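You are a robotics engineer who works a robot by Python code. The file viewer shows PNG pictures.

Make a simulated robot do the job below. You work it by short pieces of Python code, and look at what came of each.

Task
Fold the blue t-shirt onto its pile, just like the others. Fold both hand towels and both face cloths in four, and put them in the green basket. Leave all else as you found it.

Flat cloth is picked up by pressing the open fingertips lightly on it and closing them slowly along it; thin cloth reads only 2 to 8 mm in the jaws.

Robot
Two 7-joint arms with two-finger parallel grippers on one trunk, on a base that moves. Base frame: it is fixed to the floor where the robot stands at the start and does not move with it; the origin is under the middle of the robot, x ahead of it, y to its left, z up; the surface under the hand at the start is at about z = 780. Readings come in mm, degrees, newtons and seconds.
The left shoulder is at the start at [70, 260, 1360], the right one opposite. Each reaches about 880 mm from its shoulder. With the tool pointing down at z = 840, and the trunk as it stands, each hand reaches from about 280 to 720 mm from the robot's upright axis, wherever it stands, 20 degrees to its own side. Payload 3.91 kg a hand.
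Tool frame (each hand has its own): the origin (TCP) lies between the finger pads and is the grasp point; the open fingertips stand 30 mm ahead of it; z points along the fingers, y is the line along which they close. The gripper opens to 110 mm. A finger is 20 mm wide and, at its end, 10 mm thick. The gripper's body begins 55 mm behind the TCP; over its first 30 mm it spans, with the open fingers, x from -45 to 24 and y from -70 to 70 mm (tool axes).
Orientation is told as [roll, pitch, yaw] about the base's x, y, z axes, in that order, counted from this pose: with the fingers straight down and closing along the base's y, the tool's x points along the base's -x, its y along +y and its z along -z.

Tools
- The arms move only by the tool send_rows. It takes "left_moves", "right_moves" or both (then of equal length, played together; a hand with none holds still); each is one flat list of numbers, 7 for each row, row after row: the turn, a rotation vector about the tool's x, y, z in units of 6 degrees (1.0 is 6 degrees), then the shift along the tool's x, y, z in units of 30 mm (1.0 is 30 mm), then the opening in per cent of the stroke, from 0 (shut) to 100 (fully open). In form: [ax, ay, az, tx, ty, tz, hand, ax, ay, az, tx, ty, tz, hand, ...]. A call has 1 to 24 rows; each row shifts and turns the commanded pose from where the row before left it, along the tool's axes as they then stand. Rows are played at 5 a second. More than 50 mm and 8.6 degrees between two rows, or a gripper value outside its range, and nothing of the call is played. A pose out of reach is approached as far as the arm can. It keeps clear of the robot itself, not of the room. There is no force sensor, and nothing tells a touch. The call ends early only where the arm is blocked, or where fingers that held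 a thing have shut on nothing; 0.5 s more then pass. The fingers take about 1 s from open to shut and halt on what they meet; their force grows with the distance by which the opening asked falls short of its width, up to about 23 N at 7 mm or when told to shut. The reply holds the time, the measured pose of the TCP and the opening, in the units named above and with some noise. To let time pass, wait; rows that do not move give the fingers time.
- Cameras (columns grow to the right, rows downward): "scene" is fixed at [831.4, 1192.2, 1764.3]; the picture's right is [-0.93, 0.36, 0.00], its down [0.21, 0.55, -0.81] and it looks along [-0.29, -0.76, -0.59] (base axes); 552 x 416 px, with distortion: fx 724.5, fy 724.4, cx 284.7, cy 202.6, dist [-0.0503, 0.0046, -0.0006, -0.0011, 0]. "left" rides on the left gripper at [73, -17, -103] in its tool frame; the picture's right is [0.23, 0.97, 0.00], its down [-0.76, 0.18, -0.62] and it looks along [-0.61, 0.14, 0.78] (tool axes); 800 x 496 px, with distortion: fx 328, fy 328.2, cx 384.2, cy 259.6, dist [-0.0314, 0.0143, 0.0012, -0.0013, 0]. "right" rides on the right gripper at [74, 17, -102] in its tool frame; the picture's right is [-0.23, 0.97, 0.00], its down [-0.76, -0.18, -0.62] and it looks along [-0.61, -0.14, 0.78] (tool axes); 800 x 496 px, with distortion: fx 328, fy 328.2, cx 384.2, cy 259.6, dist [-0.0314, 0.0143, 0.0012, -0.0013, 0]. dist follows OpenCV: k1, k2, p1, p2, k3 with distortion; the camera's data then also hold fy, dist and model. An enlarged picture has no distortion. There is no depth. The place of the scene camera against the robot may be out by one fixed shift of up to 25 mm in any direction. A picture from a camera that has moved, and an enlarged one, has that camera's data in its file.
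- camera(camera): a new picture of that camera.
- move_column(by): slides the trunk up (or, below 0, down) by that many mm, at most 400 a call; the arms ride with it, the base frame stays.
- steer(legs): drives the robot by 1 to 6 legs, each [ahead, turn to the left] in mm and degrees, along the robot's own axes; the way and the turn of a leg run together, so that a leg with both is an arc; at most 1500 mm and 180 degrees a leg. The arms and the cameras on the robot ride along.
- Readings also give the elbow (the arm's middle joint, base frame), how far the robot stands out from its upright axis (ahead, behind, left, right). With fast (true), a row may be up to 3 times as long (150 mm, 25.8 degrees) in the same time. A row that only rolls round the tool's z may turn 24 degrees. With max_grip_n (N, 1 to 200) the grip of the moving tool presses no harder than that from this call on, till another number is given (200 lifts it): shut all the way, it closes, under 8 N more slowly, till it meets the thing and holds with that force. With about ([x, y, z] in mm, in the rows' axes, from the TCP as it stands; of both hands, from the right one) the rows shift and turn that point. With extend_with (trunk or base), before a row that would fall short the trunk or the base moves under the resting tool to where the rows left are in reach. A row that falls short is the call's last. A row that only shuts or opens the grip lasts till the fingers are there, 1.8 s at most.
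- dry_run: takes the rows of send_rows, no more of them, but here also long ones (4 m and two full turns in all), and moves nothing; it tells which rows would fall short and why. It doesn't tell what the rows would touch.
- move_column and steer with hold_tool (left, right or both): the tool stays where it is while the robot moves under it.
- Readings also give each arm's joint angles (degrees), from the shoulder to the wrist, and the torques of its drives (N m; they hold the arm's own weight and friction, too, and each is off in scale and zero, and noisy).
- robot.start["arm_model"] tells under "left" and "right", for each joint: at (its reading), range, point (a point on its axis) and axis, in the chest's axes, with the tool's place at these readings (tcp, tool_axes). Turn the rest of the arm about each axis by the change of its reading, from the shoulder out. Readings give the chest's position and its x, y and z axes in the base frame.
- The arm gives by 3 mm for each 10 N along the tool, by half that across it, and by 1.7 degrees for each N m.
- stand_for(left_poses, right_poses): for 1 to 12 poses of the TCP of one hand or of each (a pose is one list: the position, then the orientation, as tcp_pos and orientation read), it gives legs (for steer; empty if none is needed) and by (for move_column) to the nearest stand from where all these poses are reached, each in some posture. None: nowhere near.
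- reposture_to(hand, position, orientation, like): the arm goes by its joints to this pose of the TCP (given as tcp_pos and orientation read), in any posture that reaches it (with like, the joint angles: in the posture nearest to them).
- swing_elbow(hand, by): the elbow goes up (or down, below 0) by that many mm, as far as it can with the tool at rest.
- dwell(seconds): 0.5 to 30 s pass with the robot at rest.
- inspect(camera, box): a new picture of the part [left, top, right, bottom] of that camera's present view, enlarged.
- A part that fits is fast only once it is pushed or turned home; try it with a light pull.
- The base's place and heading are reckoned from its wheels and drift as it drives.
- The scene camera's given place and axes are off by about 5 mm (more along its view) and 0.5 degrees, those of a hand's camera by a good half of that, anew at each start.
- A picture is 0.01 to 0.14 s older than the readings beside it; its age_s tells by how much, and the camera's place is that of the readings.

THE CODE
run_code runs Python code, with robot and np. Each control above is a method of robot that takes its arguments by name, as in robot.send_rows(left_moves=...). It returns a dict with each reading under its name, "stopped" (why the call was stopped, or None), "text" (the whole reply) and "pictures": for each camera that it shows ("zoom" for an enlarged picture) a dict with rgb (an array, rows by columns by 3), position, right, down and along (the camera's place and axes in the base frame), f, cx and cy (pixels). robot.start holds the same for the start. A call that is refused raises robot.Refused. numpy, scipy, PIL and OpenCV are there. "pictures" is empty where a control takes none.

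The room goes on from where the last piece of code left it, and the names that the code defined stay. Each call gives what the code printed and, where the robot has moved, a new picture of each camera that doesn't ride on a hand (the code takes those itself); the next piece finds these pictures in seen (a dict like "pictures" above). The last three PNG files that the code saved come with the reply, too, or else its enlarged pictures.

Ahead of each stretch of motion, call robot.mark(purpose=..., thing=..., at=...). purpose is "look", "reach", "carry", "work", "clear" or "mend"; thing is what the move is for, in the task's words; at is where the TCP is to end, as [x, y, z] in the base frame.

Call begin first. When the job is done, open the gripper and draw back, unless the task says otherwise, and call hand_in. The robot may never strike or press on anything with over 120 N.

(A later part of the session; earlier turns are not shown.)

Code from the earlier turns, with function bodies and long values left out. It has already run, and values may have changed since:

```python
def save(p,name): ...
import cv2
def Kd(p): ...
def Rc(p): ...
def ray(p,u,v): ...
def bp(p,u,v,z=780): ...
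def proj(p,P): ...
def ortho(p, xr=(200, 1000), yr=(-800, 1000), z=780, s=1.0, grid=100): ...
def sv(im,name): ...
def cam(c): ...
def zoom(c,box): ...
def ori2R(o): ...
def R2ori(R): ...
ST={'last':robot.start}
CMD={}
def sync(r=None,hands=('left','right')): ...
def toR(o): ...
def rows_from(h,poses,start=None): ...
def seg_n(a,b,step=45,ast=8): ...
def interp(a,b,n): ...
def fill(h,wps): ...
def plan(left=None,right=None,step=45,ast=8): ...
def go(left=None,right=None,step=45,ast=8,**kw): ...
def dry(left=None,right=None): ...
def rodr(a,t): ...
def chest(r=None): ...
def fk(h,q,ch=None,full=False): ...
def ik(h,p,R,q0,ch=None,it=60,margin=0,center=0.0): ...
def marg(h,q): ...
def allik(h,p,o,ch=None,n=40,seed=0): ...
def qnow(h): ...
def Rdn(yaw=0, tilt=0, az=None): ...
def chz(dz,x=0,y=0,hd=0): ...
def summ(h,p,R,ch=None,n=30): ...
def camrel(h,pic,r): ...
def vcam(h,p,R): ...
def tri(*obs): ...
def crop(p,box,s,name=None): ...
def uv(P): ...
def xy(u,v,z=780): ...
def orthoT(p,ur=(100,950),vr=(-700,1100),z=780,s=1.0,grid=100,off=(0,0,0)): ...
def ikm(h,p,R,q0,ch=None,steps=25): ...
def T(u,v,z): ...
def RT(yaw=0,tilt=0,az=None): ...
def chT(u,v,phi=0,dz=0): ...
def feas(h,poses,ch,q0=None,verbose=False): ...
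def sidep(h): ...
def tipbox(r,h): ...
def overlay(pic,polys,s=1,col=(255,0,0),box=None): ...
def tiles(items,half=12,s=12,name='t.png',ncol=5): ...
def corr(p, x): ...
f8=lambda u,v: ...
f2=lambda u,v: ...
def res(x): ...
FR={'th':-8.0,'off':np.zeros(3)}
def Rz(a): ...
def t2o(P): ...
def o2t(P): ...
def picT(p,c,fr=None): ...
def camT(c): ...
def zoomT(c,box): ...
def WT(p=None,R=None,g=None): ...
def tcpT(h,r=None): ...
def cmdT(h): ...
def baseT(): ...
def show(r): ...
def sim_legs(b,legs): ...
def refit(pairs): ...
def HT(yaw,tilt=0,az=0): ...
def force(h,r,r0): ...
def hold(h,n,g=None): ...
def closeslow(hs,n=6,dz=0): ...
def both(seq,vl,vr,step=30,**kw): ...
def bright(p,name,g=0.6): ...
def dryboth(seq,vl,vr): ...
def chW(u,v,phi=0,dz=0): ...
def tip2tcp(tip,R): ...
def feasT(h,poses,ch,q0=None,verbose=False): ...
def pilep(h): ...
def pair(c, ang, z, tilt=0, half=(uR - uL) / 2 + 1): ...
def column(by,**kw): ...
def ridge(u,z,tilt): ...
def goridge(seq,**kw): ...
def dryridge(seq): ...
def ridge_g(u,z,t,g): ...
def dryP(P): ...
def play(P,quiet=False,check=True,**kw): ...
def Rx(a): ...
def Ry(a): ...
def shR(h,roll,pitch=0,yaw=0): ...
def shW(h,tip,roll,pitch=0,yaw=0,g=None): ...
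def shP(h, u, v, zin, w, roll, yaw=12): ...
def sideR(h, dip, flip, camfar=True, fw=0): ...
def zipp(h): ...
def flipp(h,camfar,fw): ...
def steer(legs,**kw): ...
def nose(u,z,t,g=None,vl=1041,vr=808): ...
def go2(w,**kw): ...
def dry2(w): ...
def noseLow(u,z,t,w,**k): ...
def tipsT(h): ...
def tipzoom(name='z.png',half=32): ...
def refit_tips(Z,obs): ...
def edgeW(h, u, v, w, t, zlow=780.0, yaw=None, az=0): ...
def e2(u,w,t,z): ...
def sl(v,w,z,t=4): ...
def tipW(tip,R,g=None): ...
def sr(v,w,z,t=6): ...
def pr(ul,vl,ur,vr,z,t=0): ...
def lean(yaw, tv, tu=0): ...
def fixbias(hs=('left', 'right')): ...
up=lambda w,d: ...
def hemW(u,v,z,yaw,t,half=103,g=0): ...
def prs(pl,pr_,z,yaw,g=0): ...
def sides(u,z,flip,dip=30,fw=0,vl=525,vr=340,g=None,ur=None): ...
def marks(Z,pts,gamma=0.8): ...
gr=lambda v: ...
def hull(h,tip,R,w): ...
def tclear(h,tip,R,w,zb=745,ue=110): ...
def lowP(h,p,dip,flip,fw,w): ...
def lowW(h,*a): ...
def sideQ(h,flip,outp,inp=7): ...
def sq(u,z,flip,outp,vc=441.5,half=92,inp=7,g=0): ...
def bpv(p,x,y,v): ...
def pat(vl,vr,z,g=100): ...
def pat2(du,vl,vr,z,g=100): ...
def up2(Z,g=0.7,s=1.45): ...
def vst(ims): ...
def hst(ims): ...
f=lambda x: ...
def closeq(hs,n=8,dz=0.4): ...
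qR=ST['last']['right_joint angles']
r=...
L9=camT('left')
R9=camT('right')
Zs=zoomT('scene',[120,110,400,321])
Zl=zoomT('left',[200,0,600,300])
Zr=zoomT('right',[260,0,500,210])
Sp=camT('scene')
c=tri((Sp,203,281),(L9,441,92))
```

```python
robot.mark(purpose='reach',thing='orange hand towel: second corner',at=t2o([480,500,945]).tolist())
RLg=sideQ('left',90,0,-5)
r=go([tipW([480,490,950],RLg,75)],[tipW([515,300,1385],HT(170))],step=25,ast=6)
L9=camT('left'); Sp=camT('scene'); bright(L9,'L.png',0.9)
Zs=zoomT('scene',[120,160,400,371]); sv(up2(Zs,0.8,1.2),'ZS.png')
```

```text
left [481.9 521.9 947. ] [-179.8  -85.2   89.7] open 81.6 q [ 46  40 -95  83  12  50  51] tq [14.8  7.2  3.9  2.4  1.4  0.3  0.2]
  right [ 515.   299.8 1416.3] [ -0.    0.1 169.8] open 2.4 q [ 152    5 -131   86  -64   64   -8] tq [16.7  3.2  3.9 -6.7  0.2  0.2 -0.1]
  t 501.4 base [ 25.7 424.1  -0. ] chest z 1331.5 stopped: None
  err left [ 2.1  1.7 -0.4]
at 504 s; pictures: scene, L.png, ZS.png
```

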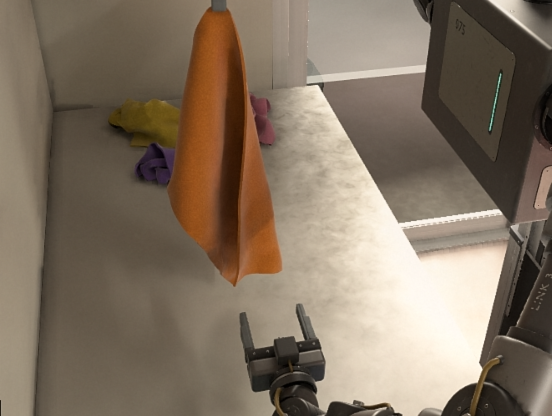

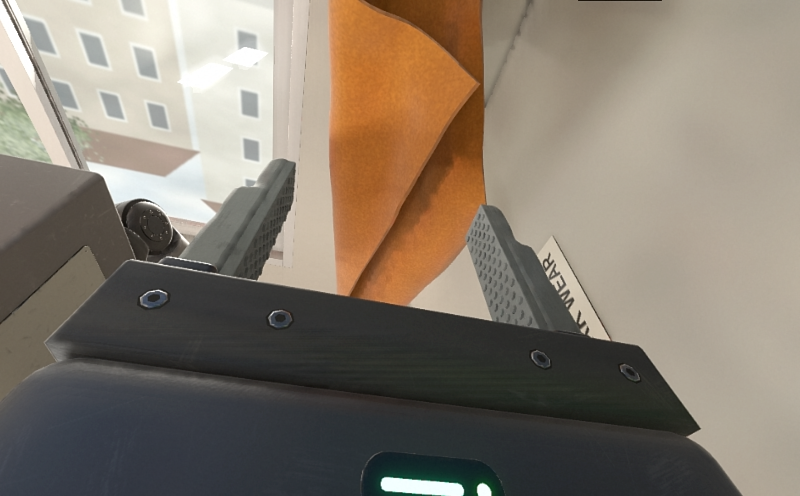

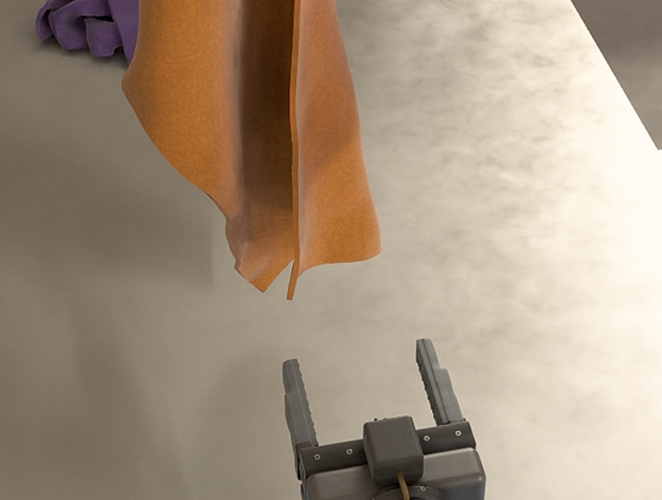

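```python
import time
def orange(im):
    im=np.asarray(im).astype(int);return (im[...,0]-im[...,2]>70)&(im[...,0]>im[...,1]*1.25)
for k in range(4):
    L9=camT('left'); Sp=camT('scene')
    m=orange(L9['rgb'])
    if k==0: T0=[]
    T0+= [np.asarray(L9['rgb'])[0:300,300:520],cv2.resize(np.asarray(Sp['rgb'])[210:310,200:290],None,fx=3,fy=3,interpolation=cv2.INTER_CUBIC)]
    time.sleep(0.3)
sv(vst([hst(T0[:4]),hst(T0[4:])]).astype('uint8'),'z.png'); print(Sp['position'])
```

```text
[ 649.1 1314.1 1776.4]
at 504 s; pictures: z.png
```

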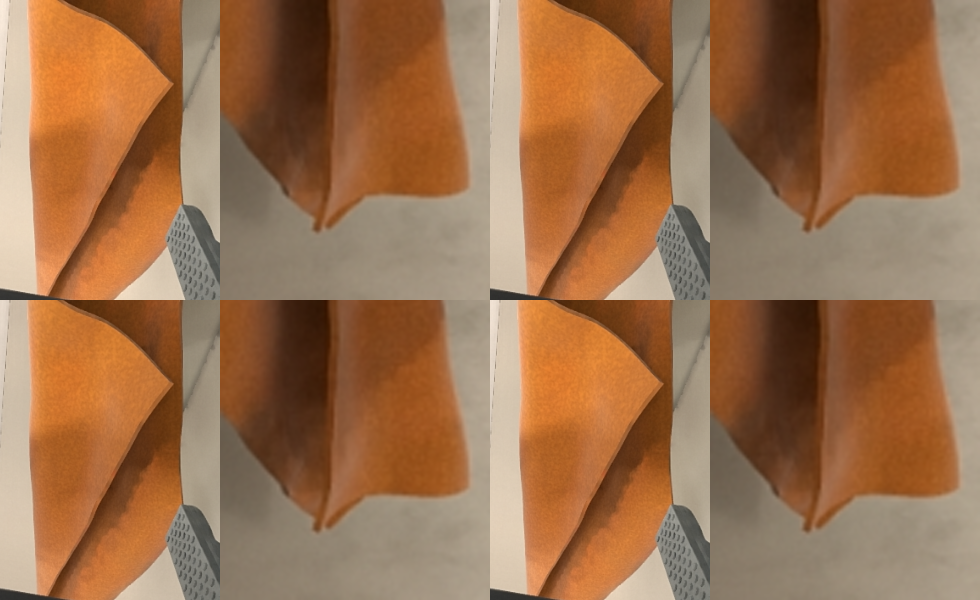

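```python
r=robot.dwell(seconds=2.0); ST['last']=r
L9=camT('left'); Sp=camT('scene')
def crop(p,box,s):
    x0,y0,x1,y1=box;im=cv2.resize(np.asarray(p['rgb'])[y0:y1,x0:x1].astype('uint8'),None,fx=s,fy=s,interpolation=cv2.INTER_CUBIC)
    st=20 if s<4 else 10
    for x in range(int(np.ceil(x0/st)*st),x1,st): cv2.putText(im,str(x),(int((x-x0+.5)*s)-10,10),cv2.FONT_HERSHEY_SIMPLEX,.35,(255,255,255),1);cv2.line(im,(int((x-x0+.5)*s),12),(int((x-x0+.5)*s),18),(255,255,255),1)
    for y in range(int(np.ceil(y0/st)*st),y1,st): cv2.putText(im,str(y),(0,int((y-y0+.5)*s)+3),cv2.FONT_HERSHEY_SIMPLEX,.35,(255,255,255),1);cv2.line(im,(22,int((y-y0+.5)*s)),(28,int((y-y0+.5)*s)),(255,255,255),1)
    return im
sv(hst([crop(L9,(300,0,540,250),2),crop(Sp,(195,210,295,310),5)]),'z.png')
```

```text
at 506 s; pictures: scene, z.png
```

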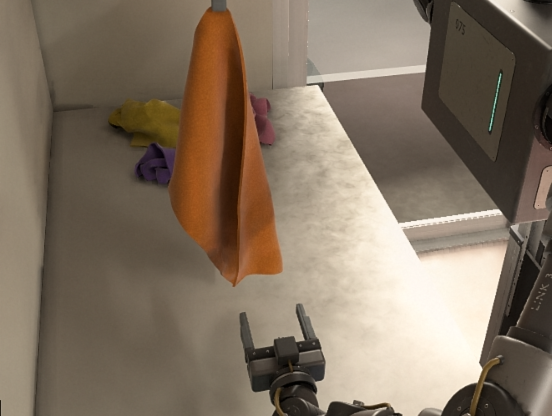

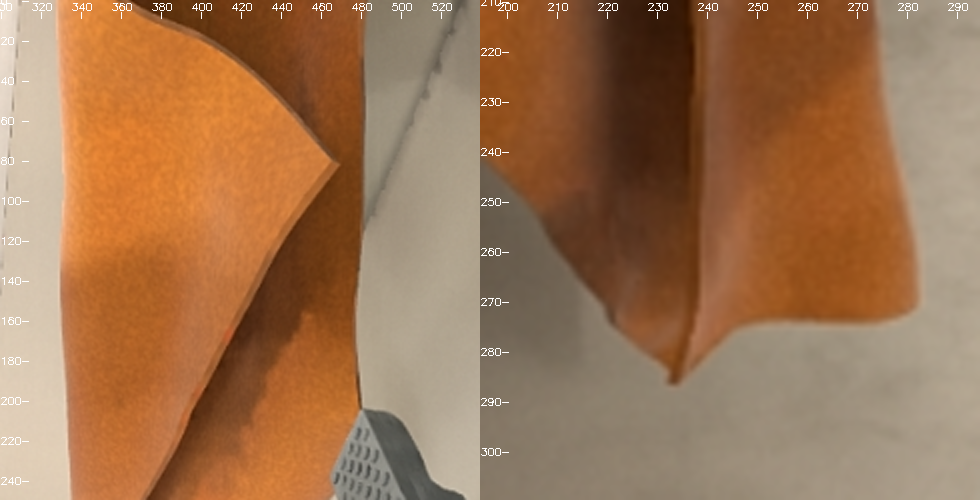

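```python
c,e=tri((Sp,233.5,286),(L9,468,81));print(c,e,np.linalg.norm(c-[515,300,1412]))
def epi(pa,xa,ya,pb,poly):
    # best match of a pixel in pa on a polyline in pb
    best=None
    for (a,b) in zip(poly[:-1],poly[1:]):
        for t in np.linspace(0,1,25):
            q=np.array(a)*(1-t)+np.array(b)*t;X,er=tri((pa,xa,ya),(pb,*q))
            if best is None or er[0]<best[1]: best=(X.round(),er[0],q.round())
    return best
print(epi(L9,436,125,Sp,[(233.5,286),(237.5,260),(237.5,210)]),epi(L9,400,195,Sp,[(233.5,286),(237.5,260),(237.5,210)]))
print(epi(L9,440,48,Sp,[(233.5,286),(247,274),(275,273)]),epi(L9,410,23,Sp,[(233.5,286),(247,274),(275,273)]))
```

```text
[525.7 383.2 915.4] [0.3, 0.3] 503.67586172463325
(array([517., 374., 951.]), 0.2, array([236., 266.])) (array([ 510.,  361., 1023.]), 0.3, array([238., 229.]))
(array([506., 357., 906.]), 0.1, array([242., 278.])) (array([483., 341., 899.]), 0.1, array([253., 274.]))
at 506 s; pictures: none, as the robot has not moved
```

```python
RLg=Rz(-30)@sideQ('left',90,0,-8)
tip=np.array([503,353.5,929.]);ax=RLg[:,2]
wl=[tipW(tip-75*ax,RLg,58),tipW(tip,RLg,55)]
dry(left=wl); print(hull('left',tip-75*ax,RLg,60)[:,2].min())
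r=go(wl,step=[30,20])
L9=camT('left'); Sp=camT('scene')
sv(hst([crop(L9,(250,60,550,310),2),crop(Sp,(195,210,295,310),5)]),'z.png')
```

```text
left hand would fall short: row 1, 2 (row 1: the arm is stretched; short by 17.0 mm and 4.0 degrees; another posture of the arm reaches the last pose; with extend_with the robot looks for a place from which the rows are in reach)
803.7818715785385
Traceback (most recent call last):
  File "code180", line 6, in <module>
    r=go(wl,step=[30,20])
  File "code4", line 67, in go
    def go(left=None,right=None,step=45,ast=8,**kw): return play(plan(left,right,step,ast),**kw)
                                                            ~~~~^^^^^^^^^^^^^^^^^^^^^^^^^^^^^^^^
  File "code55", line 11, in play
    if not ok: raise RuntimeError('not played: '+t)
               ^^^^^^^^^^^^^^^^^^^^^^^^^^^^^^^^^^^^
RuntimeError: not played: left hand would fall short: row 4 (row 4: the arm is stretched; short by 17.0 mm and 4.0 degrees; another posture of the arm reaches the last pose; with extend_with the robot looks for a place from which the rows are in reach)
at 506 s; pictures: scene
```

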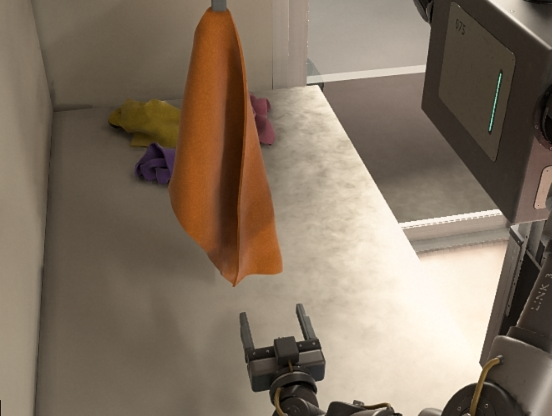

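```python
RLg=Rz(-15)@sideQ('left',90,0,-3)
tip=np.array([508,349,930.]);ax=RLg[:,2]
wl=[tipW(tip-75*ax,RLg,64),tipW(tip,RLg,60)]
r=go(wl,step=[30,20])
L9=camT('left'); Sp=camT('scene')
sv(hst([crop(L9,(250,60,550,310),2),crop(Sp,(195,210,295,310),5)]),'z.png')
```

```text
left [517.  379.4 928.2] [177.5 -86.9  77.5] open 66.6 q [ 52  14 -98  55   2  62  51] tq [18.8 -0.4  3.3  1.7  1.3  0.2  0.2]
  right [ 514.2  299.7 1416.5] [ -0.    0.1 169.8] open 2.4 q [ 152    5 -131   86  -64   64   -8] tq [16.2  3.   3.2 -6.7  0.2  0.1 -0. ]
  t 508.4 base [ 25.8 424.1  -0. ] chest z 1331.5 stopped: None
at 510 s; pictures: scene, z.png
```

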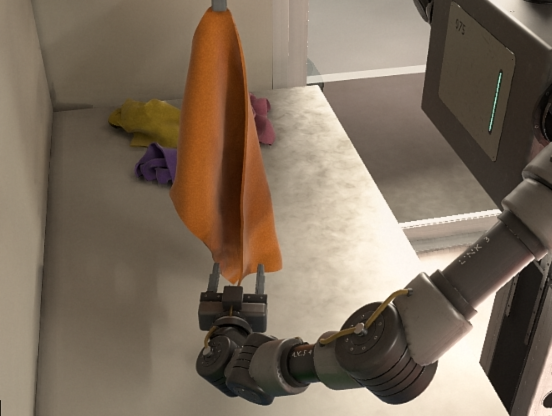

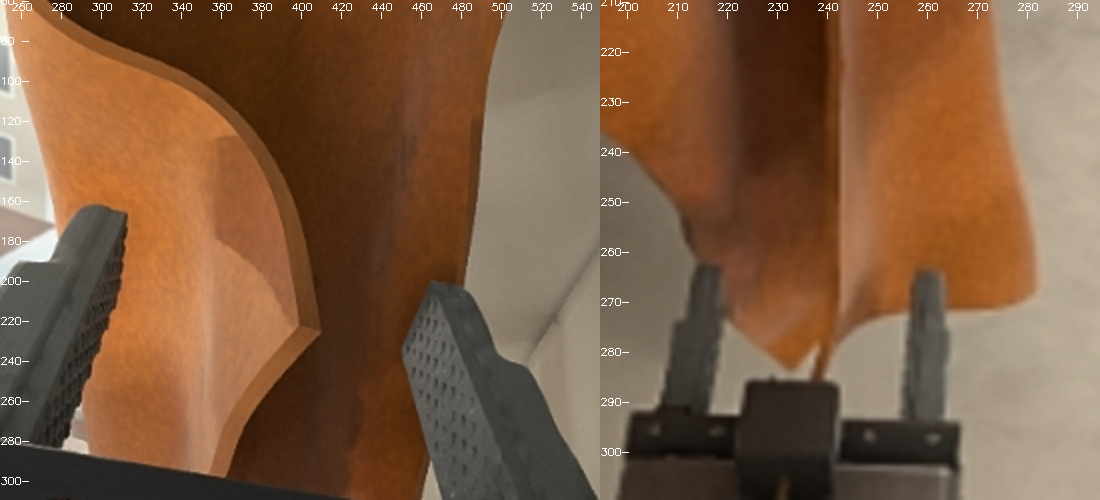

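```python
r=go([tipW(tip+2*ax,RLg,20),tipW(tip+4*ax,RLg,0)],step=[1,1],quiet=True)
r=play({'left':hold('left',1,0)})
Z1=zoomT('left',[290,120,500,310]); bright(Z1,'ZL.png',0.8)
```

```text
err left [ 2.3  1.3 -0.3]
  left [516.8 375.7 928.3] [179.  -87.   76.1] open 4.1 q [ 52  14 -98  55   2  62  51] tq [18.6 -1.   3.4  1.3  1.3  0.3  0.2]
  right [ 514.5  299.8 1416.3] [ -0.    0.1 169.8] open 2.4 q [ 152    5 -131   86  -64   64   -8] tq [16.8  2.9  3.5 -7.3  0.2  0.2  0. ]
  t 512.0 base [ 25.7 424.1  -0. ] chest z 1331.5 stopped: None
  err left [ 2.3  1.3 -0.3]
at 512 s; pictures: scene, ZL.png
```

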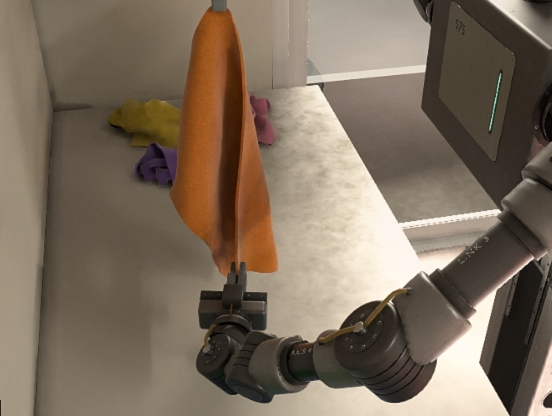

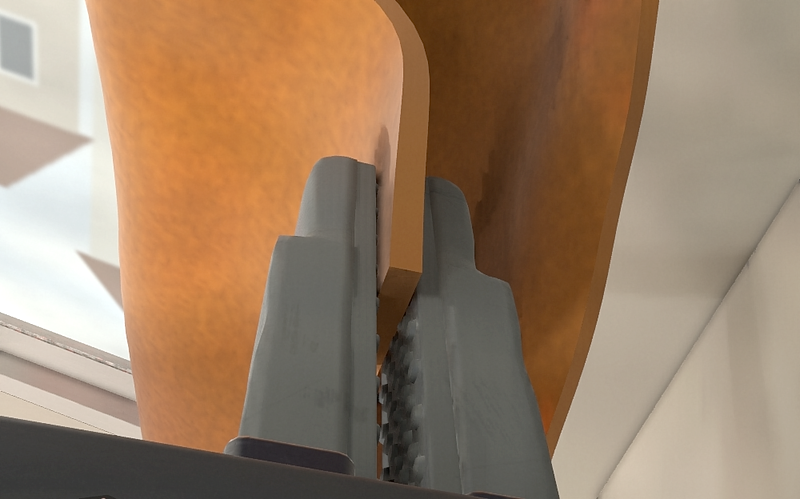

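```python
def bw(a,b,z):
    u,v,ph=baseT();return np.array([u,v,0])+Rz(ph)@np.array([a,b,z],float)
def wb(p):
    u,v,ph=baseT();return Rz(-ph)@(np.array(p,float)-[u,v,0])
def BW(a,b,z,R,g=None): return tipW(bw(a,b,z),Rz(baseT()[2])@R,g)
def two(a,z,flip,bl,br,il,ir,g=0,ar=None): return BW(a,bl,z,sideQ('left',flip,0,il),g),BW(a if ar is None else ar,br,z,sideQ('right',flip,0,ir),g)
robot.mark(purpose='work',thing='orange hand towel: spread it',at=t2o(bw(480,370,1200)).tolist())
w=[(BW(490,150,1010,Rz(-5)@sideQ('left',90,0,30),0),BW(485,-125,1330,HT(130),0)),two(480,1180,90,355,-100,68,55)]
r=go2(w,step=[35,32])
L9=camT('left'); R9=camT('right'); bright(L9,'L.png',0.8); bright(R9,'R.png',0.8)
```

```text
left [ 507.8  792.2 1207.9] [  0.  -22.1 -89.9] open 3.7 q [ 131   58 -126  105  -66   35   50] tq [ 14.2 -11.    4.8  -3.7   0.5  -0.1   0.2]
  right [ 505.2  306.5 1204.8] [  0.1 -35.1  89.9] open 2.4 q [ 112   40 -104  116  -46   21   87] tq [19.7 -2.1  8.6 -3.2  1.3  0.3  0.1]
  t 516.7 base [ 25.7 424.1  -0. ] chest z 1331.6 stopped: None
  err left [2.2 1.8 0.1]
at 518 s; pictures: scene, L.png, R.png
```

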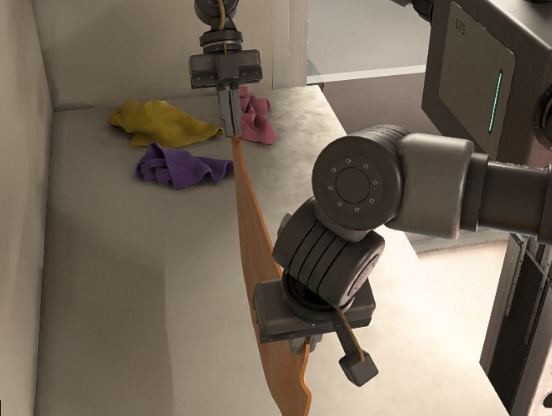

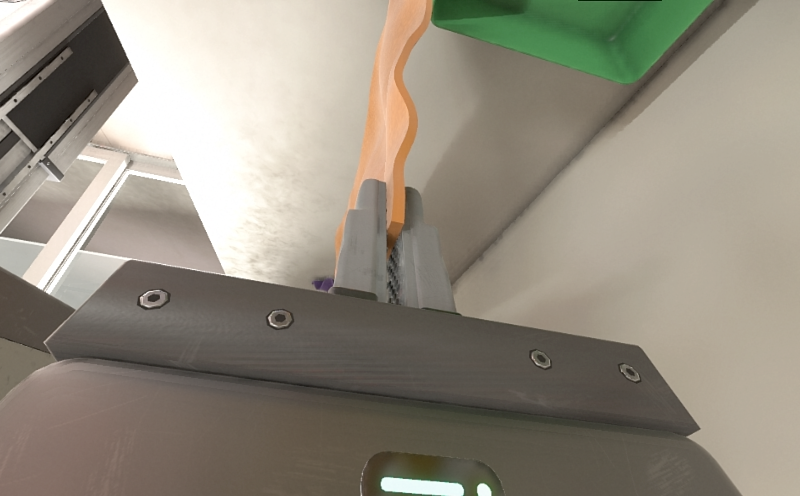

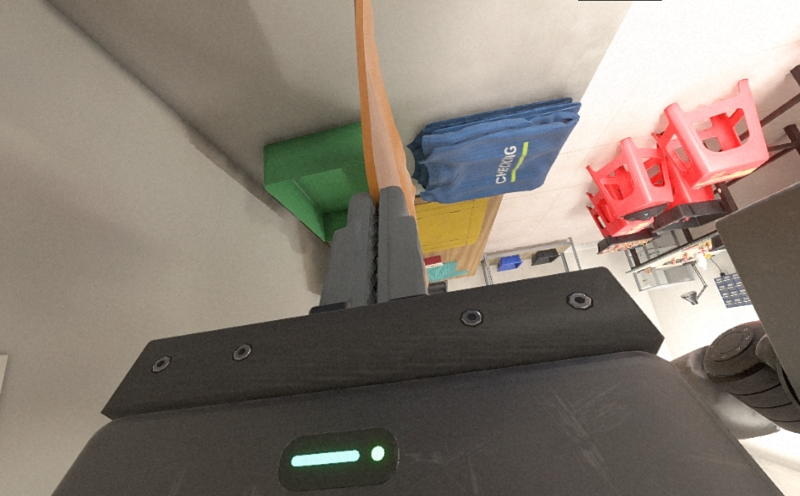

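```python
robot.mark(purpose='carry',thing='orange hand towel',at=t2o([620,440,1200]).tolist())
r=steer([[0,-35]])
Sp=camT('scene'); Z=tipzoom()
Zs=zoomT('scene',[40,20,460,336]); sv(up2(Zs,0.8,1.3),'ZS.png')
```

```text
left [ 631.2  447.6 1207.4] [   0.   -22.1 -124.9] open 3.7 q [ 131   58 -126  105  -66   35   51] tq [ 15.1 -11.1   4.6  -3.6   0.6  -0.    0.2]
  right [ 350.9   50.3 1205.4] [  0.1 -35.1  54.9] open 2.4 q [ 112   40 -104  116  -46   21   86] tq [20.1 -2.3  8.9 -2.5  1.2  0.1  0.1]
  t 520.9 base [ 21.7 420.9 -35.2] chest z 1331.6 stopped: None
left [[[291.0, 214.0], [253.0, 284.0], [215.0, 275.0], [252.0, 204.0]], [[305.0, 217.0], [268.0, 288.0], [307.0, 298.0], [344.0, 226.0]]]
right [[[273.0, 247.0], [294.0, 261.0], [325.0, 266.0], [305.0, 252.0]], [[266.0, 246.0], [287.0, 260.0], [255.0, 254.0], [234.0, 240.0]]]
at 524 s; pictures: scene, z.png, ZS.png
```

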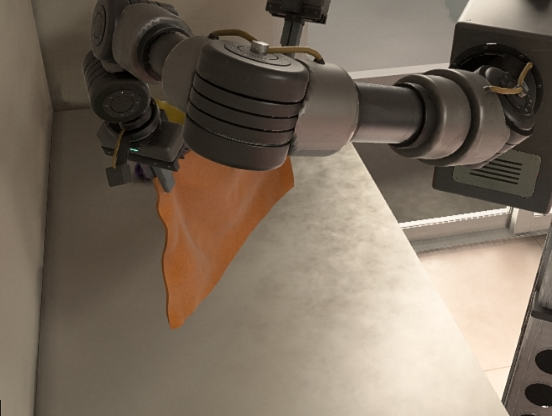

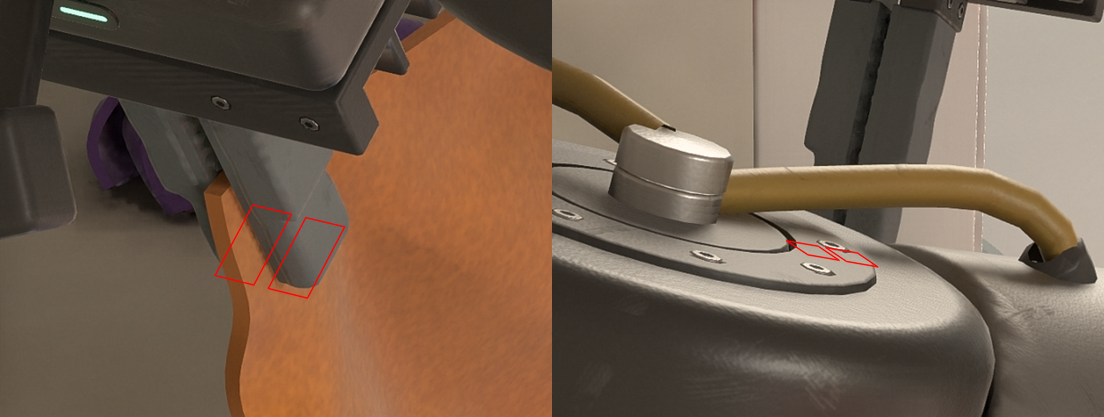

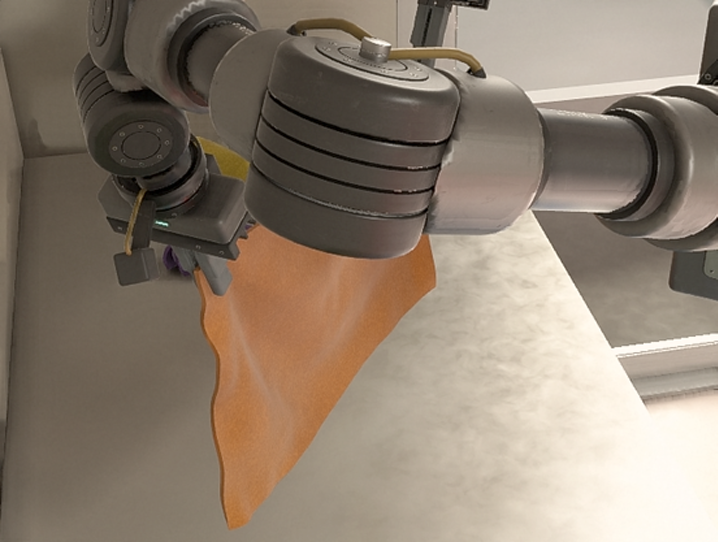

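```python
def bpa(p,x,y,a):
    o,d=ray(p,x,y);o2=wb(o);d2=Rz(-baseT()[2])@d;return o2+d2*(a-o2[0])/d2[0]
for a in (470,480,490): print(a,bpa(Sp,174,329,a).round(),bpa(Sp,294,186,a).round(),bpa(Sp,228,262,a).round())
print('top-left corner',bpa(Z['left'],213,190,482).round(),wb(tcpT('left')+30*(Rz(-FR['th'])@CMD['left'][1])[:,2]))
def tw(a,z,flip): return two(a,z,flip,480,25,68,55)
S=[tw(430,1085,95),tw(445,1050,100),tw(520,990,110),tw(590,935,105),tw(560,935,80),tw(480,880,60),tw(440,815,45)]
dry2(S);
```

```text
470 [470. 403. 931.] [ 470. -121.  874.] [470. 206. 916.]
480 [480. 388. 914.] [ 480. -146.  854.] [480. 187. 897.]
490 [490. 374. 896.] [ 490. -172.  835.] [490. 168. 879.]
top-left corner [ 482.  386. 1211.] [ 482.6  362.1 1179.6]
left hand would fall short: row 4 (row 4: joint 3 at its end (1 is at the shoulder); short by 77.0 mm and 5.0 degrees; another posture of the arm reaches the last pose; with extend_with the robot looks for a place from which the rows are in reach)
at 524 s; pictures: scene
```

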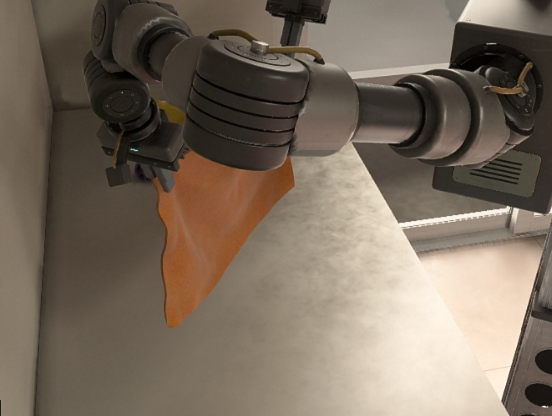

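```python
def edge2(aE,zE,flip,bl,br,sl,sr,il,ir,g=0):
    # the held edge lies at (aE,zE); the tips stand sl, sr further along the cloth
    d=np.array([np.cos(np.radians(flip)),-np.sin(np.radians(flip))])
    return (BW(aE+sl*d[0],bl,zE+sl*d[1],sideQ('left',flip,0,il),g),BW(aE+sr*d[0],br,zE+sr*d[1],sideQ('right',flip,0,ir),g))
E=lambda a,z,f,g=0: edge2(a,z,f,478,17,31,10,66,55,g)
robot.mark(purpose='work',thing='orange hand towel: first fold',at=t2o(bw(400,478,830)).tolist())
r=go2([E(375,1215,90)],step=28,quiet=True)
column(-100)
S=[E(378,1085,90),E(405,1068,92),E(480,1005,95),E(555,920,95),E(520,935,85),E(450,920,65),E(400,875,52),E(378,825,42)]
dry2(S);
```

```text
Traceback (most recent call last):
  File "code186", line 8, in <module>
    r=go2([E(375,1215,90)],step=28,quiet=True)
  File "code65", line 9, in go2
    def go2(w,**kw): return go([a for a,b in w],[b for a,b in w],**kw)
                            ~~^^^^^^^^^^^^^^^^^^^^^^^^^^^^^^^^^^^^^^^^
  File "code4", line 67, in go
    def go(left=None,right=None,step=45,ast=8,**kw): return play(plan(left,right,step,ast),**kw)
                                                            ~~~~^^^^^^^^^^^^^^^^^^^^^^^^^^^^^^^^
  File "code55", line 11, in play
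    if not ok: raise RuntimeError('not played: '+t)
               ^^^^^^^^^^^^^^^^^^^^^^^^^^^^^^^^^^^^
RuntimeError: not played: left hand would fall short: row 6 (row 6: joint 3, 5 at its end (1 is at the shoulder); short by 7.0 mm and 0.0 degrees; another posture of the arm reaches the last pose; with extend_with the robot looks for a place from which the rows are in reach)
at 524 s; pictures: scene
```

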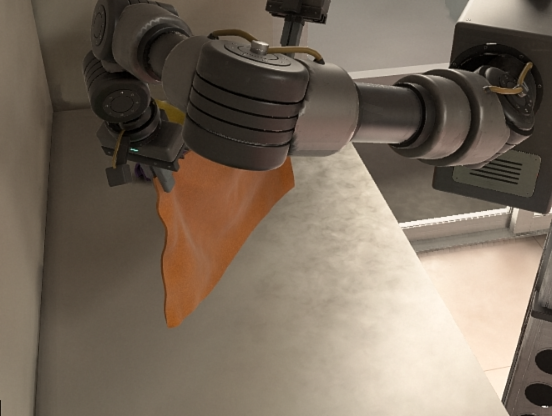

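```python
r=column(-70)
def Sp_(bl,il,a0,ir=55):
    E=lambda a,z,f,g=0: edge2(a0+a,z,f,bl,bl-461,31,10,il,ir,g)
    return E,[E(-5,1120,88),E(0,1085,90),E(27,1068,90),E(102,1005,92),E(177,920,92),E(142,935,85),E(72,920,65),E(22,875,52),E(0,825,42)]
for bl,il,a0 in ((478,66,380),(478,80,380),(450,75,390),(450,66,400)):
    print(bl,il,a0);dry2(Sp_(bl,il,a0)[1])
```

```text
478 66 380
every row is in reach
478 80 380
every row is in reach
450 75 390
every row is in reach
450 66 400
every row is in reach
at 526 s; pictures: scene
```

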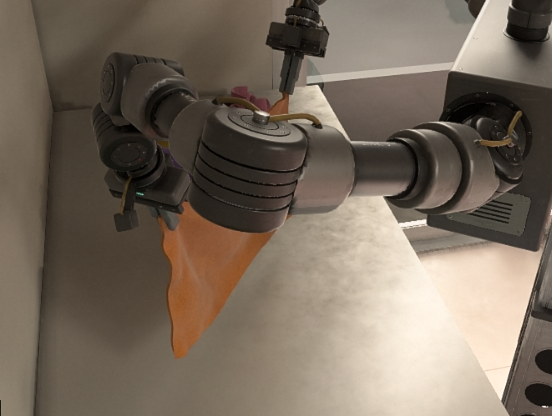

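```python
E,S=Sp_(483,72,388)
r=go2(S[:1],step=24,quiet=True)
r=go2(S[1:5],step=[10,12,18,18])
L9=camT('left'); R9=camT('right'); bright(L9,'L.png',0.8); bright(R9,'R.png',0.8)
```

```text
left [766.3 496.7 918. ] [  -2.1  -17.9 -124.5] open 3.7 q [  94   48 -125   60  -59   36   18] tq [19.4 -0.5  3.  -3.4 -0.  -0.   0.3]
  right [486.5  98.9 935.1] [  2.4 -34.9  53.2] open 2.4 q [  89   15 -112   82  -35   15   74] tq [23.9 -0.7  8.4 -1.5  1.3  0.2  0. ]
  t 535.0 base [ 21.7 420.9 -35.2] chest z 1261.1 stopped: None
at 535 s; pictures: scene, L.png, R.png
```

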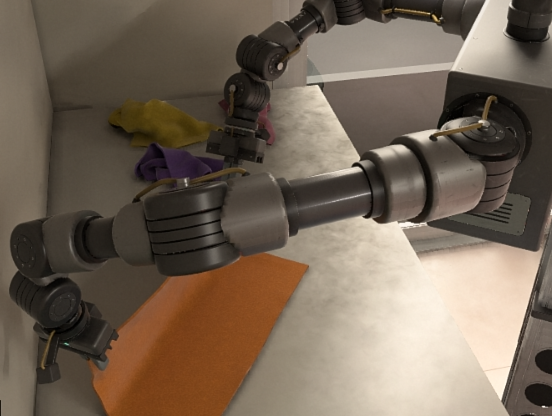

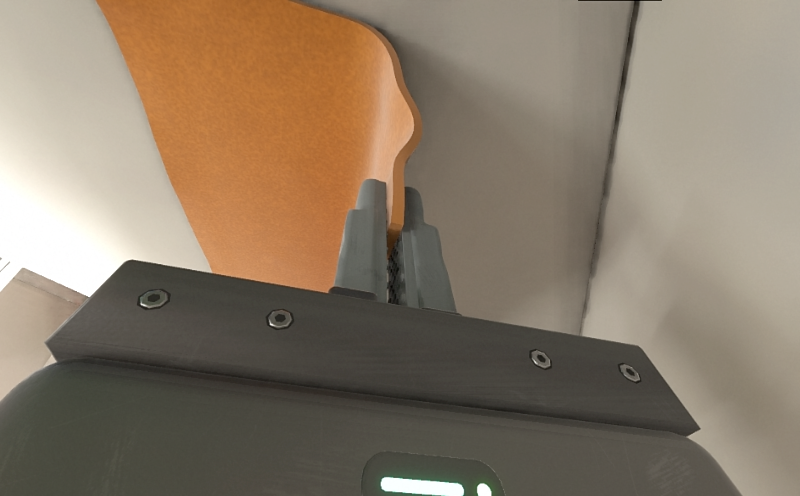

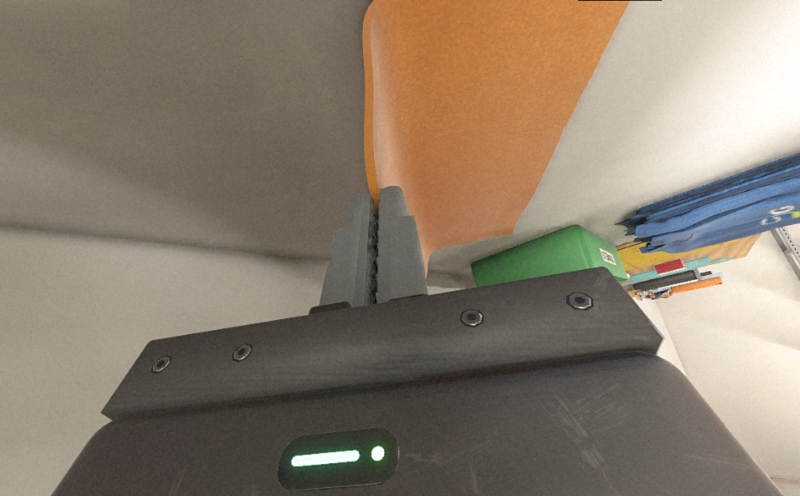

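```python
Sp=camT('scene')
def bb(p,x,y,z=785): return wb(bp(p,x,y,z)).round()
print('scene',bb(Sp,308,265.5),bb(Sp,265,340),bb(Sp,223,414),bb(Sp,268,253))
print('left',bb(L9,97,0),bb(L9,150,130),bb(L9,211,272),bb(L9,300,3),bb(L9,350,20))
print('right',bb(R9,628,3),bb(R9,570,115),bb(R9,515,233),bb(R9,450,245))
def orthoB(p,ar,br,z=785,s=1.5,grid=50):
    H=int((ar[1]-ar[0])*s);W=int((br[1]-br[0])*s)
    A=ar[1]-(np.arange(H)+.5)/s;B=br[1]-(np.arange(W)+.5)/s
    AA,BB=np.meshgrid(A,B,indexing='ij');u,v,ph=baseT()
    P=np.stack([AA.ravel(),BB.ravel(),np.full(AA.size,z)],1)@Rz(ph).T+[u,v,0]
    uv=np.nan_to_num(proj(p,P),nan=-10).astype('float32')
    im=cv2.remap(np.asarray(p['rgb']).astype('uint8'),uv[:,0].reshape(H,W),uv[:,1].reshape(H,W),cv2.INTER_CUBIC);ov=im.copy()
    xs=range(int(np.ceil(ar[0]/grid)*grid),int(ar[1])+1,grid);ys=range(int(np.ceil(br[0]/grid)*grid),int(br[1])+1,grid)
    for x in xs: cv2.line(ov,(0,int((ar[1]-x)*s)),(W,int((ar[1]-x)*s)),(255,255,255),1)
    for y in ys: cv2.line(ov,(int((br[1]-y)*s),0),(int((br[1]-y)*s),H),(255,255,255),1)
    im=cv2.addWeighted(im,.75,ov,.25,0)
    for x in xs: cv2.putText(im,str(x),(2,int((ar[1]-x)*s)-2),cv2.FONT_HERSHEY_SIMPLEX,.4,(255,255,0),1)
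    for y in ys: cv2.putText(im,str(y),(int((br[1]-y)*s)+2,12),cv2.FONT_HERSHEY_SIMPLEX,.4,(0,255,255),1)
    return im
sv(vst([orthoB(p,(330,600),(-40,560),785,1.2) for p in (Sp,L9,R9)]),'o.png')
```

```text
scene [383.  19. 785.] [383. 244. 785.] [381. 424. 785.] [476.  13. 785.]
left [382. 480. 785.] [380. 392. 785.] [382. 168. 785.] [498. 509. 785.] [526. 508. 785.]
right [385.  68. 785.] [386. 175. 785.] [374. 518. 785.] [502. 504. 785.]
at 535 s; pictures: o.png
```

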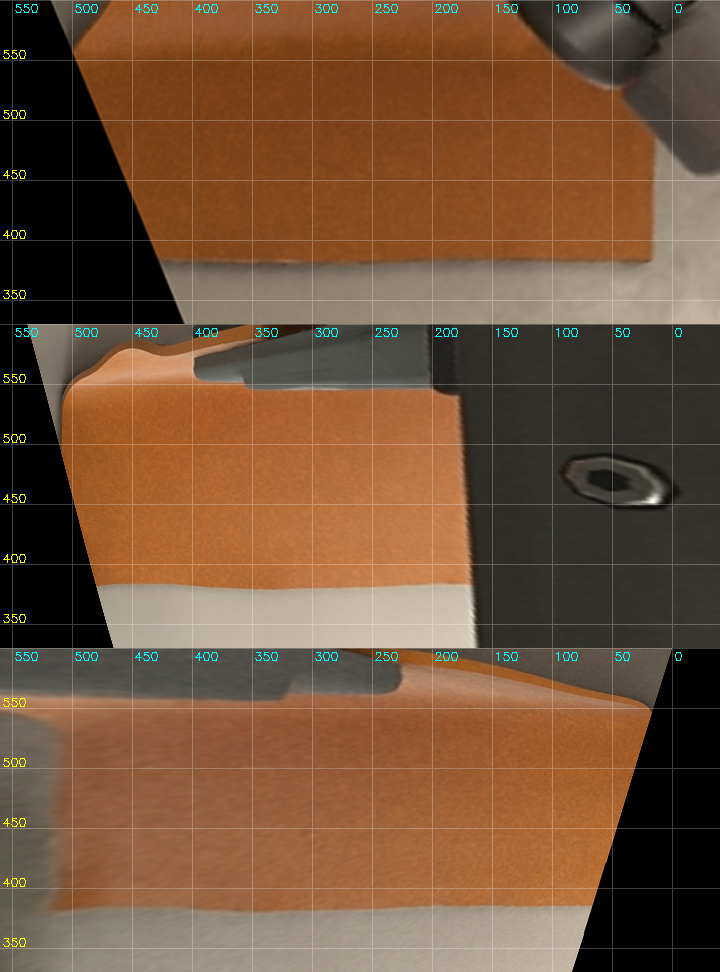

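```python
E=lambda a,z,f,g=0: edge2(a,z,f,487,27,31,10,72,55,g)
T2=lambda al,ar,z,f,g=0,dl=0: (BW(al,487+dl,z,sideQ('left',f,0,72),g),BW(ar,27-dl,z,sideQ('right',f,0,55),g))
r=go2([E(530,932,85),E(460,915,66),E(410,870,52),T2(414,394,815,42),T2(413,392,801,40)],step=[16,18,18,14,7])
L9=camT('left'); R9=camT('right'); bright(L9,'L.png',0.8); bright(R9,'R.png',0.8)
```

```text
left [634.5 598.8 840.5] [  49.5   -6.3 -139.2] open 3.7 q [  58   85 -123  108   23   -7  -10] tq [-1.4  5.6 -3.7  1.7 -2.1  0.9  1.9]
  right [332.5 214.5 817. ] [-55.3 -22.   82.9] open 2.4 q [  44   21 -122  114   53  -51  -29] tq [12.  -0.8  5.4  4.2  1.2  0.8 -0.1]
  t 540.4 base [ 21.7 420.9 -35.2] chest z 1261.5 stopped: None
Traceback (most recent call last):
  File "code190", line 4, in <module>
    r=go2([E(530,932,85),E(460,915,66),E(410,870,52),T2(414,394,815,42),T2(413,392,801,40)],step=[16,18,18,14,7])
  File "code65", line 9, in go2
    def go2(w,**kw): return go([a for a,b in w],[b for a,b in w],**kw)
                            ~~^^^^^^^^^^^^^^^^^^^^^^^^^^^^^^^^^^^^^^^^
  File "code4", line 67, in go
    def go(left=None,right=None,step=45,ast=8,**kw): return play(plan(left,right,step,ast),**kw)
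                                                            ~~~~^^^^^^^^^^^^^^^^^^^^^^^^^^^^^^^^
  File "code55", line 19, in play
    sync(r,tuple(P));show(r);raise RuntimeError('stopped or short: %s %.0f\n%s'%(r['stopped'],e,r['text'][-400:]))
                             ^^^^^^^^^^^^^^^^^^^^^^^^^^^^^^^^^^^^^^^^^^^^^^^^^^^^^^^^^^^^^^^^^^^^^^^^^^^^^^^^^^^^^
RuntimeError: stopped or short: None 22
, -70.0, 989.0]
left joints allow a turn about the tool's z of: [160.0, -180.0]
right joints allow a turn about the tool's z of: [220.0, -150.0]
trunk travel left (down, up): [-772.0, 168.0]
robot x, y, heading: [90.0, 410.0, -43.6]
stands out: [430.0, 280.0, 700.0, 450.0]
chest position: [87.6, 410.9, 1261.5]
chest axes: [[0.7229, -0.691, 0.0012], [0.691, 0.7229, 0.0027], [-0.0027, -0.0011, 1.0]]
at 541 s; pictures: scene
```

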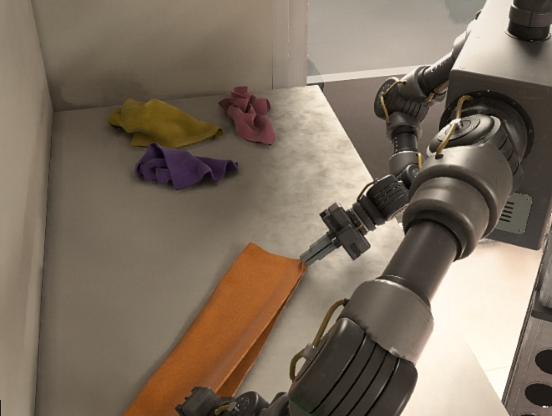

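```python
rb=ST['last']
H=hull('left',tcpT('left')+30*(Rz(-FR['th'])@CMD['left'][1])[:,2],Rz(-FR['th'])@CMD['left'][1],4);print(H[-8:].round())
robot.mark(purpose='mend',thing='left hand off the basket rim',at=t2o(bw(405,492,850)).tolist())
CMD['left'][2]=0;CMD['right'][2]=0
r=go([BW(416,487,838,sideQ('left',52,0,76),0),BW(414,487,825,sideQ('left',68,0,82),0)],step=12)
print(force('left',rb,r))
L9=camT('left'); R9=camT('right'); bright(L9,'L.png',0.8); bright(R9,'R.png',0.8)
```

```text
[[597. 732. 893.]
 [613. 710. 870.]
 [617. 715. 923.]
 [632. 693. 900.]
 [628. 758. 888.]
 [643. 736. 866.]
 [647. 741. 918.]
 [663. 719. 896.]]
  left [627.1 593.8 832.7] [  22.9  -12.7 -128.1] open 3.7 q [  70   83 -113  109  -24  -10   15] tq [ 8.9  8.5  3.7  0.3  0.8 -0.2  0.3]
  right [333.9 215.5 817.5] [-55.7 -21.5  83.1] open 2.4 q [  44   21 -122  114   54  -50  -31] tq [11.8 -0.6  5.4  4.5  1.1  0.9 -0.1]
  t 542.4 base [ 21.6 421.  -35.2] chest z 1261.4 stopped: None
Traceback (most recent call last):
  File "code191", line 6, in <module>
    r=go([BW(416,487,838,sideQ('left',52,0,76),0),BW(414,487,825,sideQ('left',68,0,82),0)],step=12)
  File "code4", line 67, in go
    def go(left=None,right=None,step=45,ast=8,**kw): return play(plan(left,right,step,ast),**kw)
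                                                            ~~~~^^^^^^^^^^^^^^^^^^^^^^^^^^^^^^^^
  File "code55", line 19, in play
    sync(r,tuple(P));show(r);raise RuntimeError('stopped or short: %s %.0f\n%s'%(r['stopped'],e,r['text'][-400:]))
                             ^^^^^^^^^^^^^^^^^^^^^^^^^^^^^^^^^^^^^^^^^^^^^^^^^^^^^^^^^^^^^^^^^^^^^^^^^^^^^^^^^^^^^
RuntimeError: stopped or short: None 21
[11.82, -0.59, 5.41, 4.46, 1.05, 0.95, -0.08]
right_elbow: [58.0, -69.0, 988.0]
left joints allow a turn about the tool's z of: [180.0, -150.0]
trunk travel left (down, up): [-772.0, 168.0]
robot x, y, heading: [90.0, 410.1, -43.6]
stands out: [430.0, 280.0, 700.0, 440.0]
chest position: [90.8, 412.6, 1261.4]
chest axes: [[0.7229, -0.6909, 0.0001], [0.6909, 0.7229, -0.0003], [0.0001, 0.0003, 1.0]]
at 542 s; pictures: scene
```

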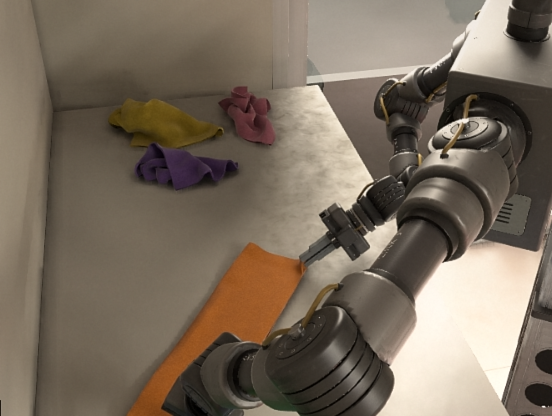

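```python
print(force('left',rb,ST['last']))
CMD['left'][2]=0;CMD['right'][2]=0
L9=camT('left'); R9=camT('right'); bright(L9,'L.png',0.8); bright(R9,'R.png',0.8)
print(wb(tcpT('left')+30*(Rz(-FR['th'])@CMD['left'][1])[:,2]),wb(tcpT('right')+30*(Rz(-FR['th'])@CMD['right'][1])[:,2]))
H=hull('left',tcpT('left')+30*(Rz(-FR['th'])@CMD['left'][1])[:,2],Rz(-FR['th'])@CMD['left'][1],4);print(H[-8:].round())
```

```text
[-10.5   2.5 -14.5]
[406.3 483.7 805.7] [392.4  29.5 801.7]
[[606. 706. 927.]
 [613. 692. 895.]
 [637. 686. 942.]
 [644. 672. 910.]
 [630. 737. 918.]
 [637. 723. 886.]
 [661. 717. 933.]
 [668. 703. 901.]]
at 542 s; pictures: L.png, R.png
```

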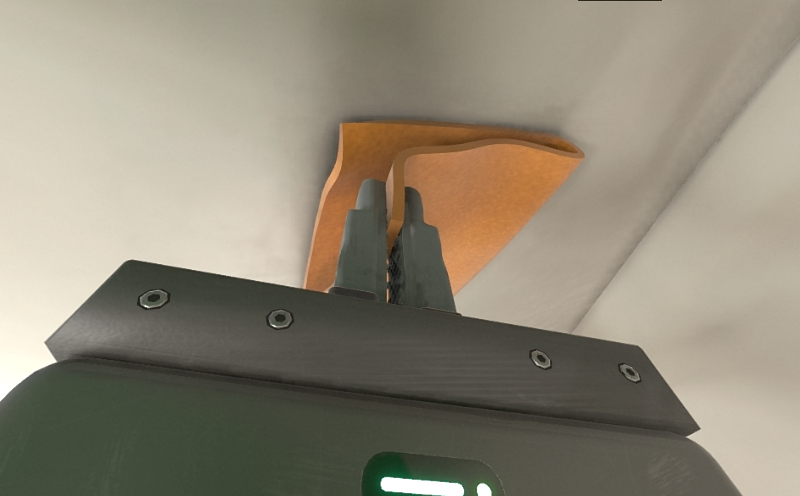

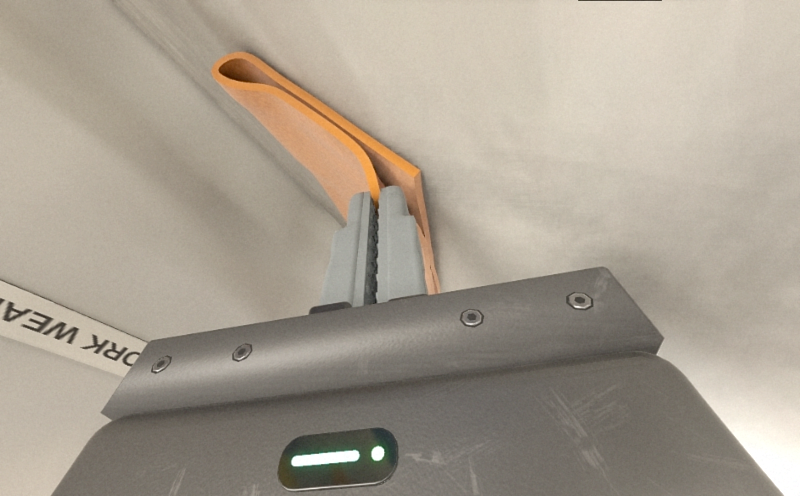

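```python
OBST={'basket':((528,840),(718,1110),(780,882)),'pile':((120,500),(765,1095),(780,868)),'wall':((872,2000),(-700,2000),(0,3000)),'side wall':((100,900),(-2000,-578),(0,3000))}
def boxd(P,b):
    lo=np.array([x[0] for x in b]);hi=np.array([x[1] for x in b]);d=np.maximum(lo-P,P-hi)
    return np.where((d>0).any(1),np.linalg.norm(np.maximum(d,0),axis=1),d.max(1)).min()
def clear(P,skip=()):
    out={}
    for h,rows in P.items():
        for p,R,g in rows:
            Rt=Rz(-FR['th'])@R;H=hull(h,o2t(p)+30*Rt[:,2],Rt,g*1.1)
            for k,b in OBST.items():
                if k not in skip: out[h,k]=min(out.get((h,k),1e9),boxd(H,b))
            Hb=H[60:];Hb=Hb[Hb[:,0]>105]
            if len(Hb): out[h,'table']=min(out.get((h,'table'),1e9),Hb[:,2].min()-780)
    return {k:round(float(v)) for k,v in out.items() if v<25}
def go(left=None,right=None,step=45,ast=8,skip=(),minc=0,**kw):
    P=plan(left,right,step,ast);c=clear(P,skip)
    if c: print('  near',c)
    if any(v<minc for v in c.values()): raise RuntimeError('too near')
    return play(P,**kw)
robot.mark(purpose='clear',thing='orange hand towel',at=t2o(bw(420,490,900)).tolist())
QL=sideQ('left',68,0,82);QR=sideQ('right',40,0,55)
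r=go2([(BW(417,487,806,QL,0),BW(393,28,801,QR,0)),(BW(412,487,809,QL,14),BW(393,28,805,QR,12)),(BW(398,492,845,QL,18),BW(365,5,825,QR,16)),
       (BW(440,490,880,HT(-45),45),BW(380,-120,930,HT(90,15),40)),(BW(452,487,860,HT(0),52),BW(400,-200,980,HT(90,5),50))],step=[6,3,15,35,35],minc=-3)
L9=camT('left'); Sp=camT('scene'); bright(L9,'L.png',0.8)
sv(vst([orthoB(p,(330,600),(-40,560),790,1.2) for p in (Sp,L9)]),'o.png')
```

```text
near {('left', 'basket'): 10, ('right', 'table'): 3}
Traceback (most recent call last):
  File "code193", line 23, in <module>
    r=go2([(BW(417,487,806,QL,0),BW(393,28,801,QR,0)),(BW(412,487,809,QL,14),BW(393,28,805,QR,12)),(BW(398,492,845,QL,18),BW(365,5,825,QR,16)),
  File "code65", line 9, in go2
    def go2(w,**kw): return go([a for a,b in w],[b for a,b in w],**kw)
                            ~~^^^^^^^^^^^^^^^^^^^^^^^^^^^^^^^^^^^^^^^^
  File "code193", line 20, in go
    return play(P,**kw)
  File "code55", line 11, in play
    if not ok: raise RuntimeError('not played: '+t)
               ^^^^^^^^^^^^^^^^^^^^^^^^^^^^^^^^^^^^
RuntimeError: not played: right hand would fall short: row 10, 11, 12, 13, 14 (row 10: joint 5 at its end (1 is at the shoulder); short by 22.0 mm and 7.0 degrees; another posture of the arm reaches the last pose; with extend_with the robot looks for a place from which the rows are in reach)
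at 542 s; pictures: scene
```

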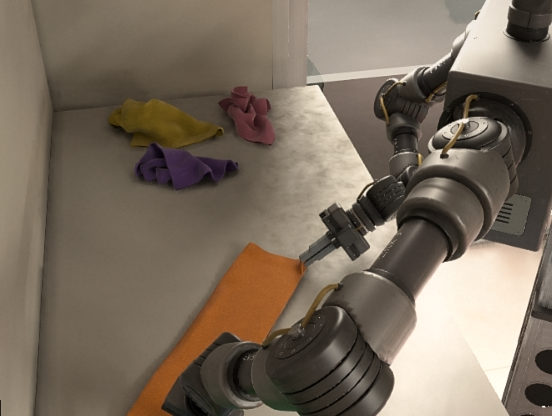

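```python
w=[(BW(417,487,806,QL,0),BW(393,28,801,QR,0)),(BW(412,487,809,QL,14),BW(393,28,805,QR,12)),(BW(398,492,845,QL,18),BW(370,5,828,QR,16)),
       (BW(440,490,880,HT(-45),45),BW(450,-80,920,sideQ('right',80,0,55),40)),(BW(452,487,860,HT(0),52),BW(470,-220,980,sideQ('right',90,0,75),50))]
r=go2(w,step=[6,3,15,35,35],minc=-3)
L9=camT('left'); Sp=camT('scene'); bright(L9,'L.png',0.8)
sv(vst([orthoB(p,(330,600),(-40,560),790,1.2) for p in (Sp,L9)]),'o.png')
```

```text
near {('left', 'basket'): 10, ('right', 'table'): 3}
  left [672.  557.3 890.5] [  0.1  -0.1 -35.1] open 57.1 q [ 80  65 -98  97 -74  -6 122] tq [14.3  4.3  4.3 -0.7 -0.1 -0.2  0.2]
  right [ 274.2  -34.7 1010.2] [ -0.5 -14.8  54.8] open 55.1 q [ 113   40 -125  118  -50   10   76] tq [19.4 -3.   7.4 -1.6  0.7  0.2  0. ]
  t 547.5 base [ 21.7 420.9 -35.2] chest z 1261.4 stopped: None
at 548 s; pictures: scene, L.png, o.png
```

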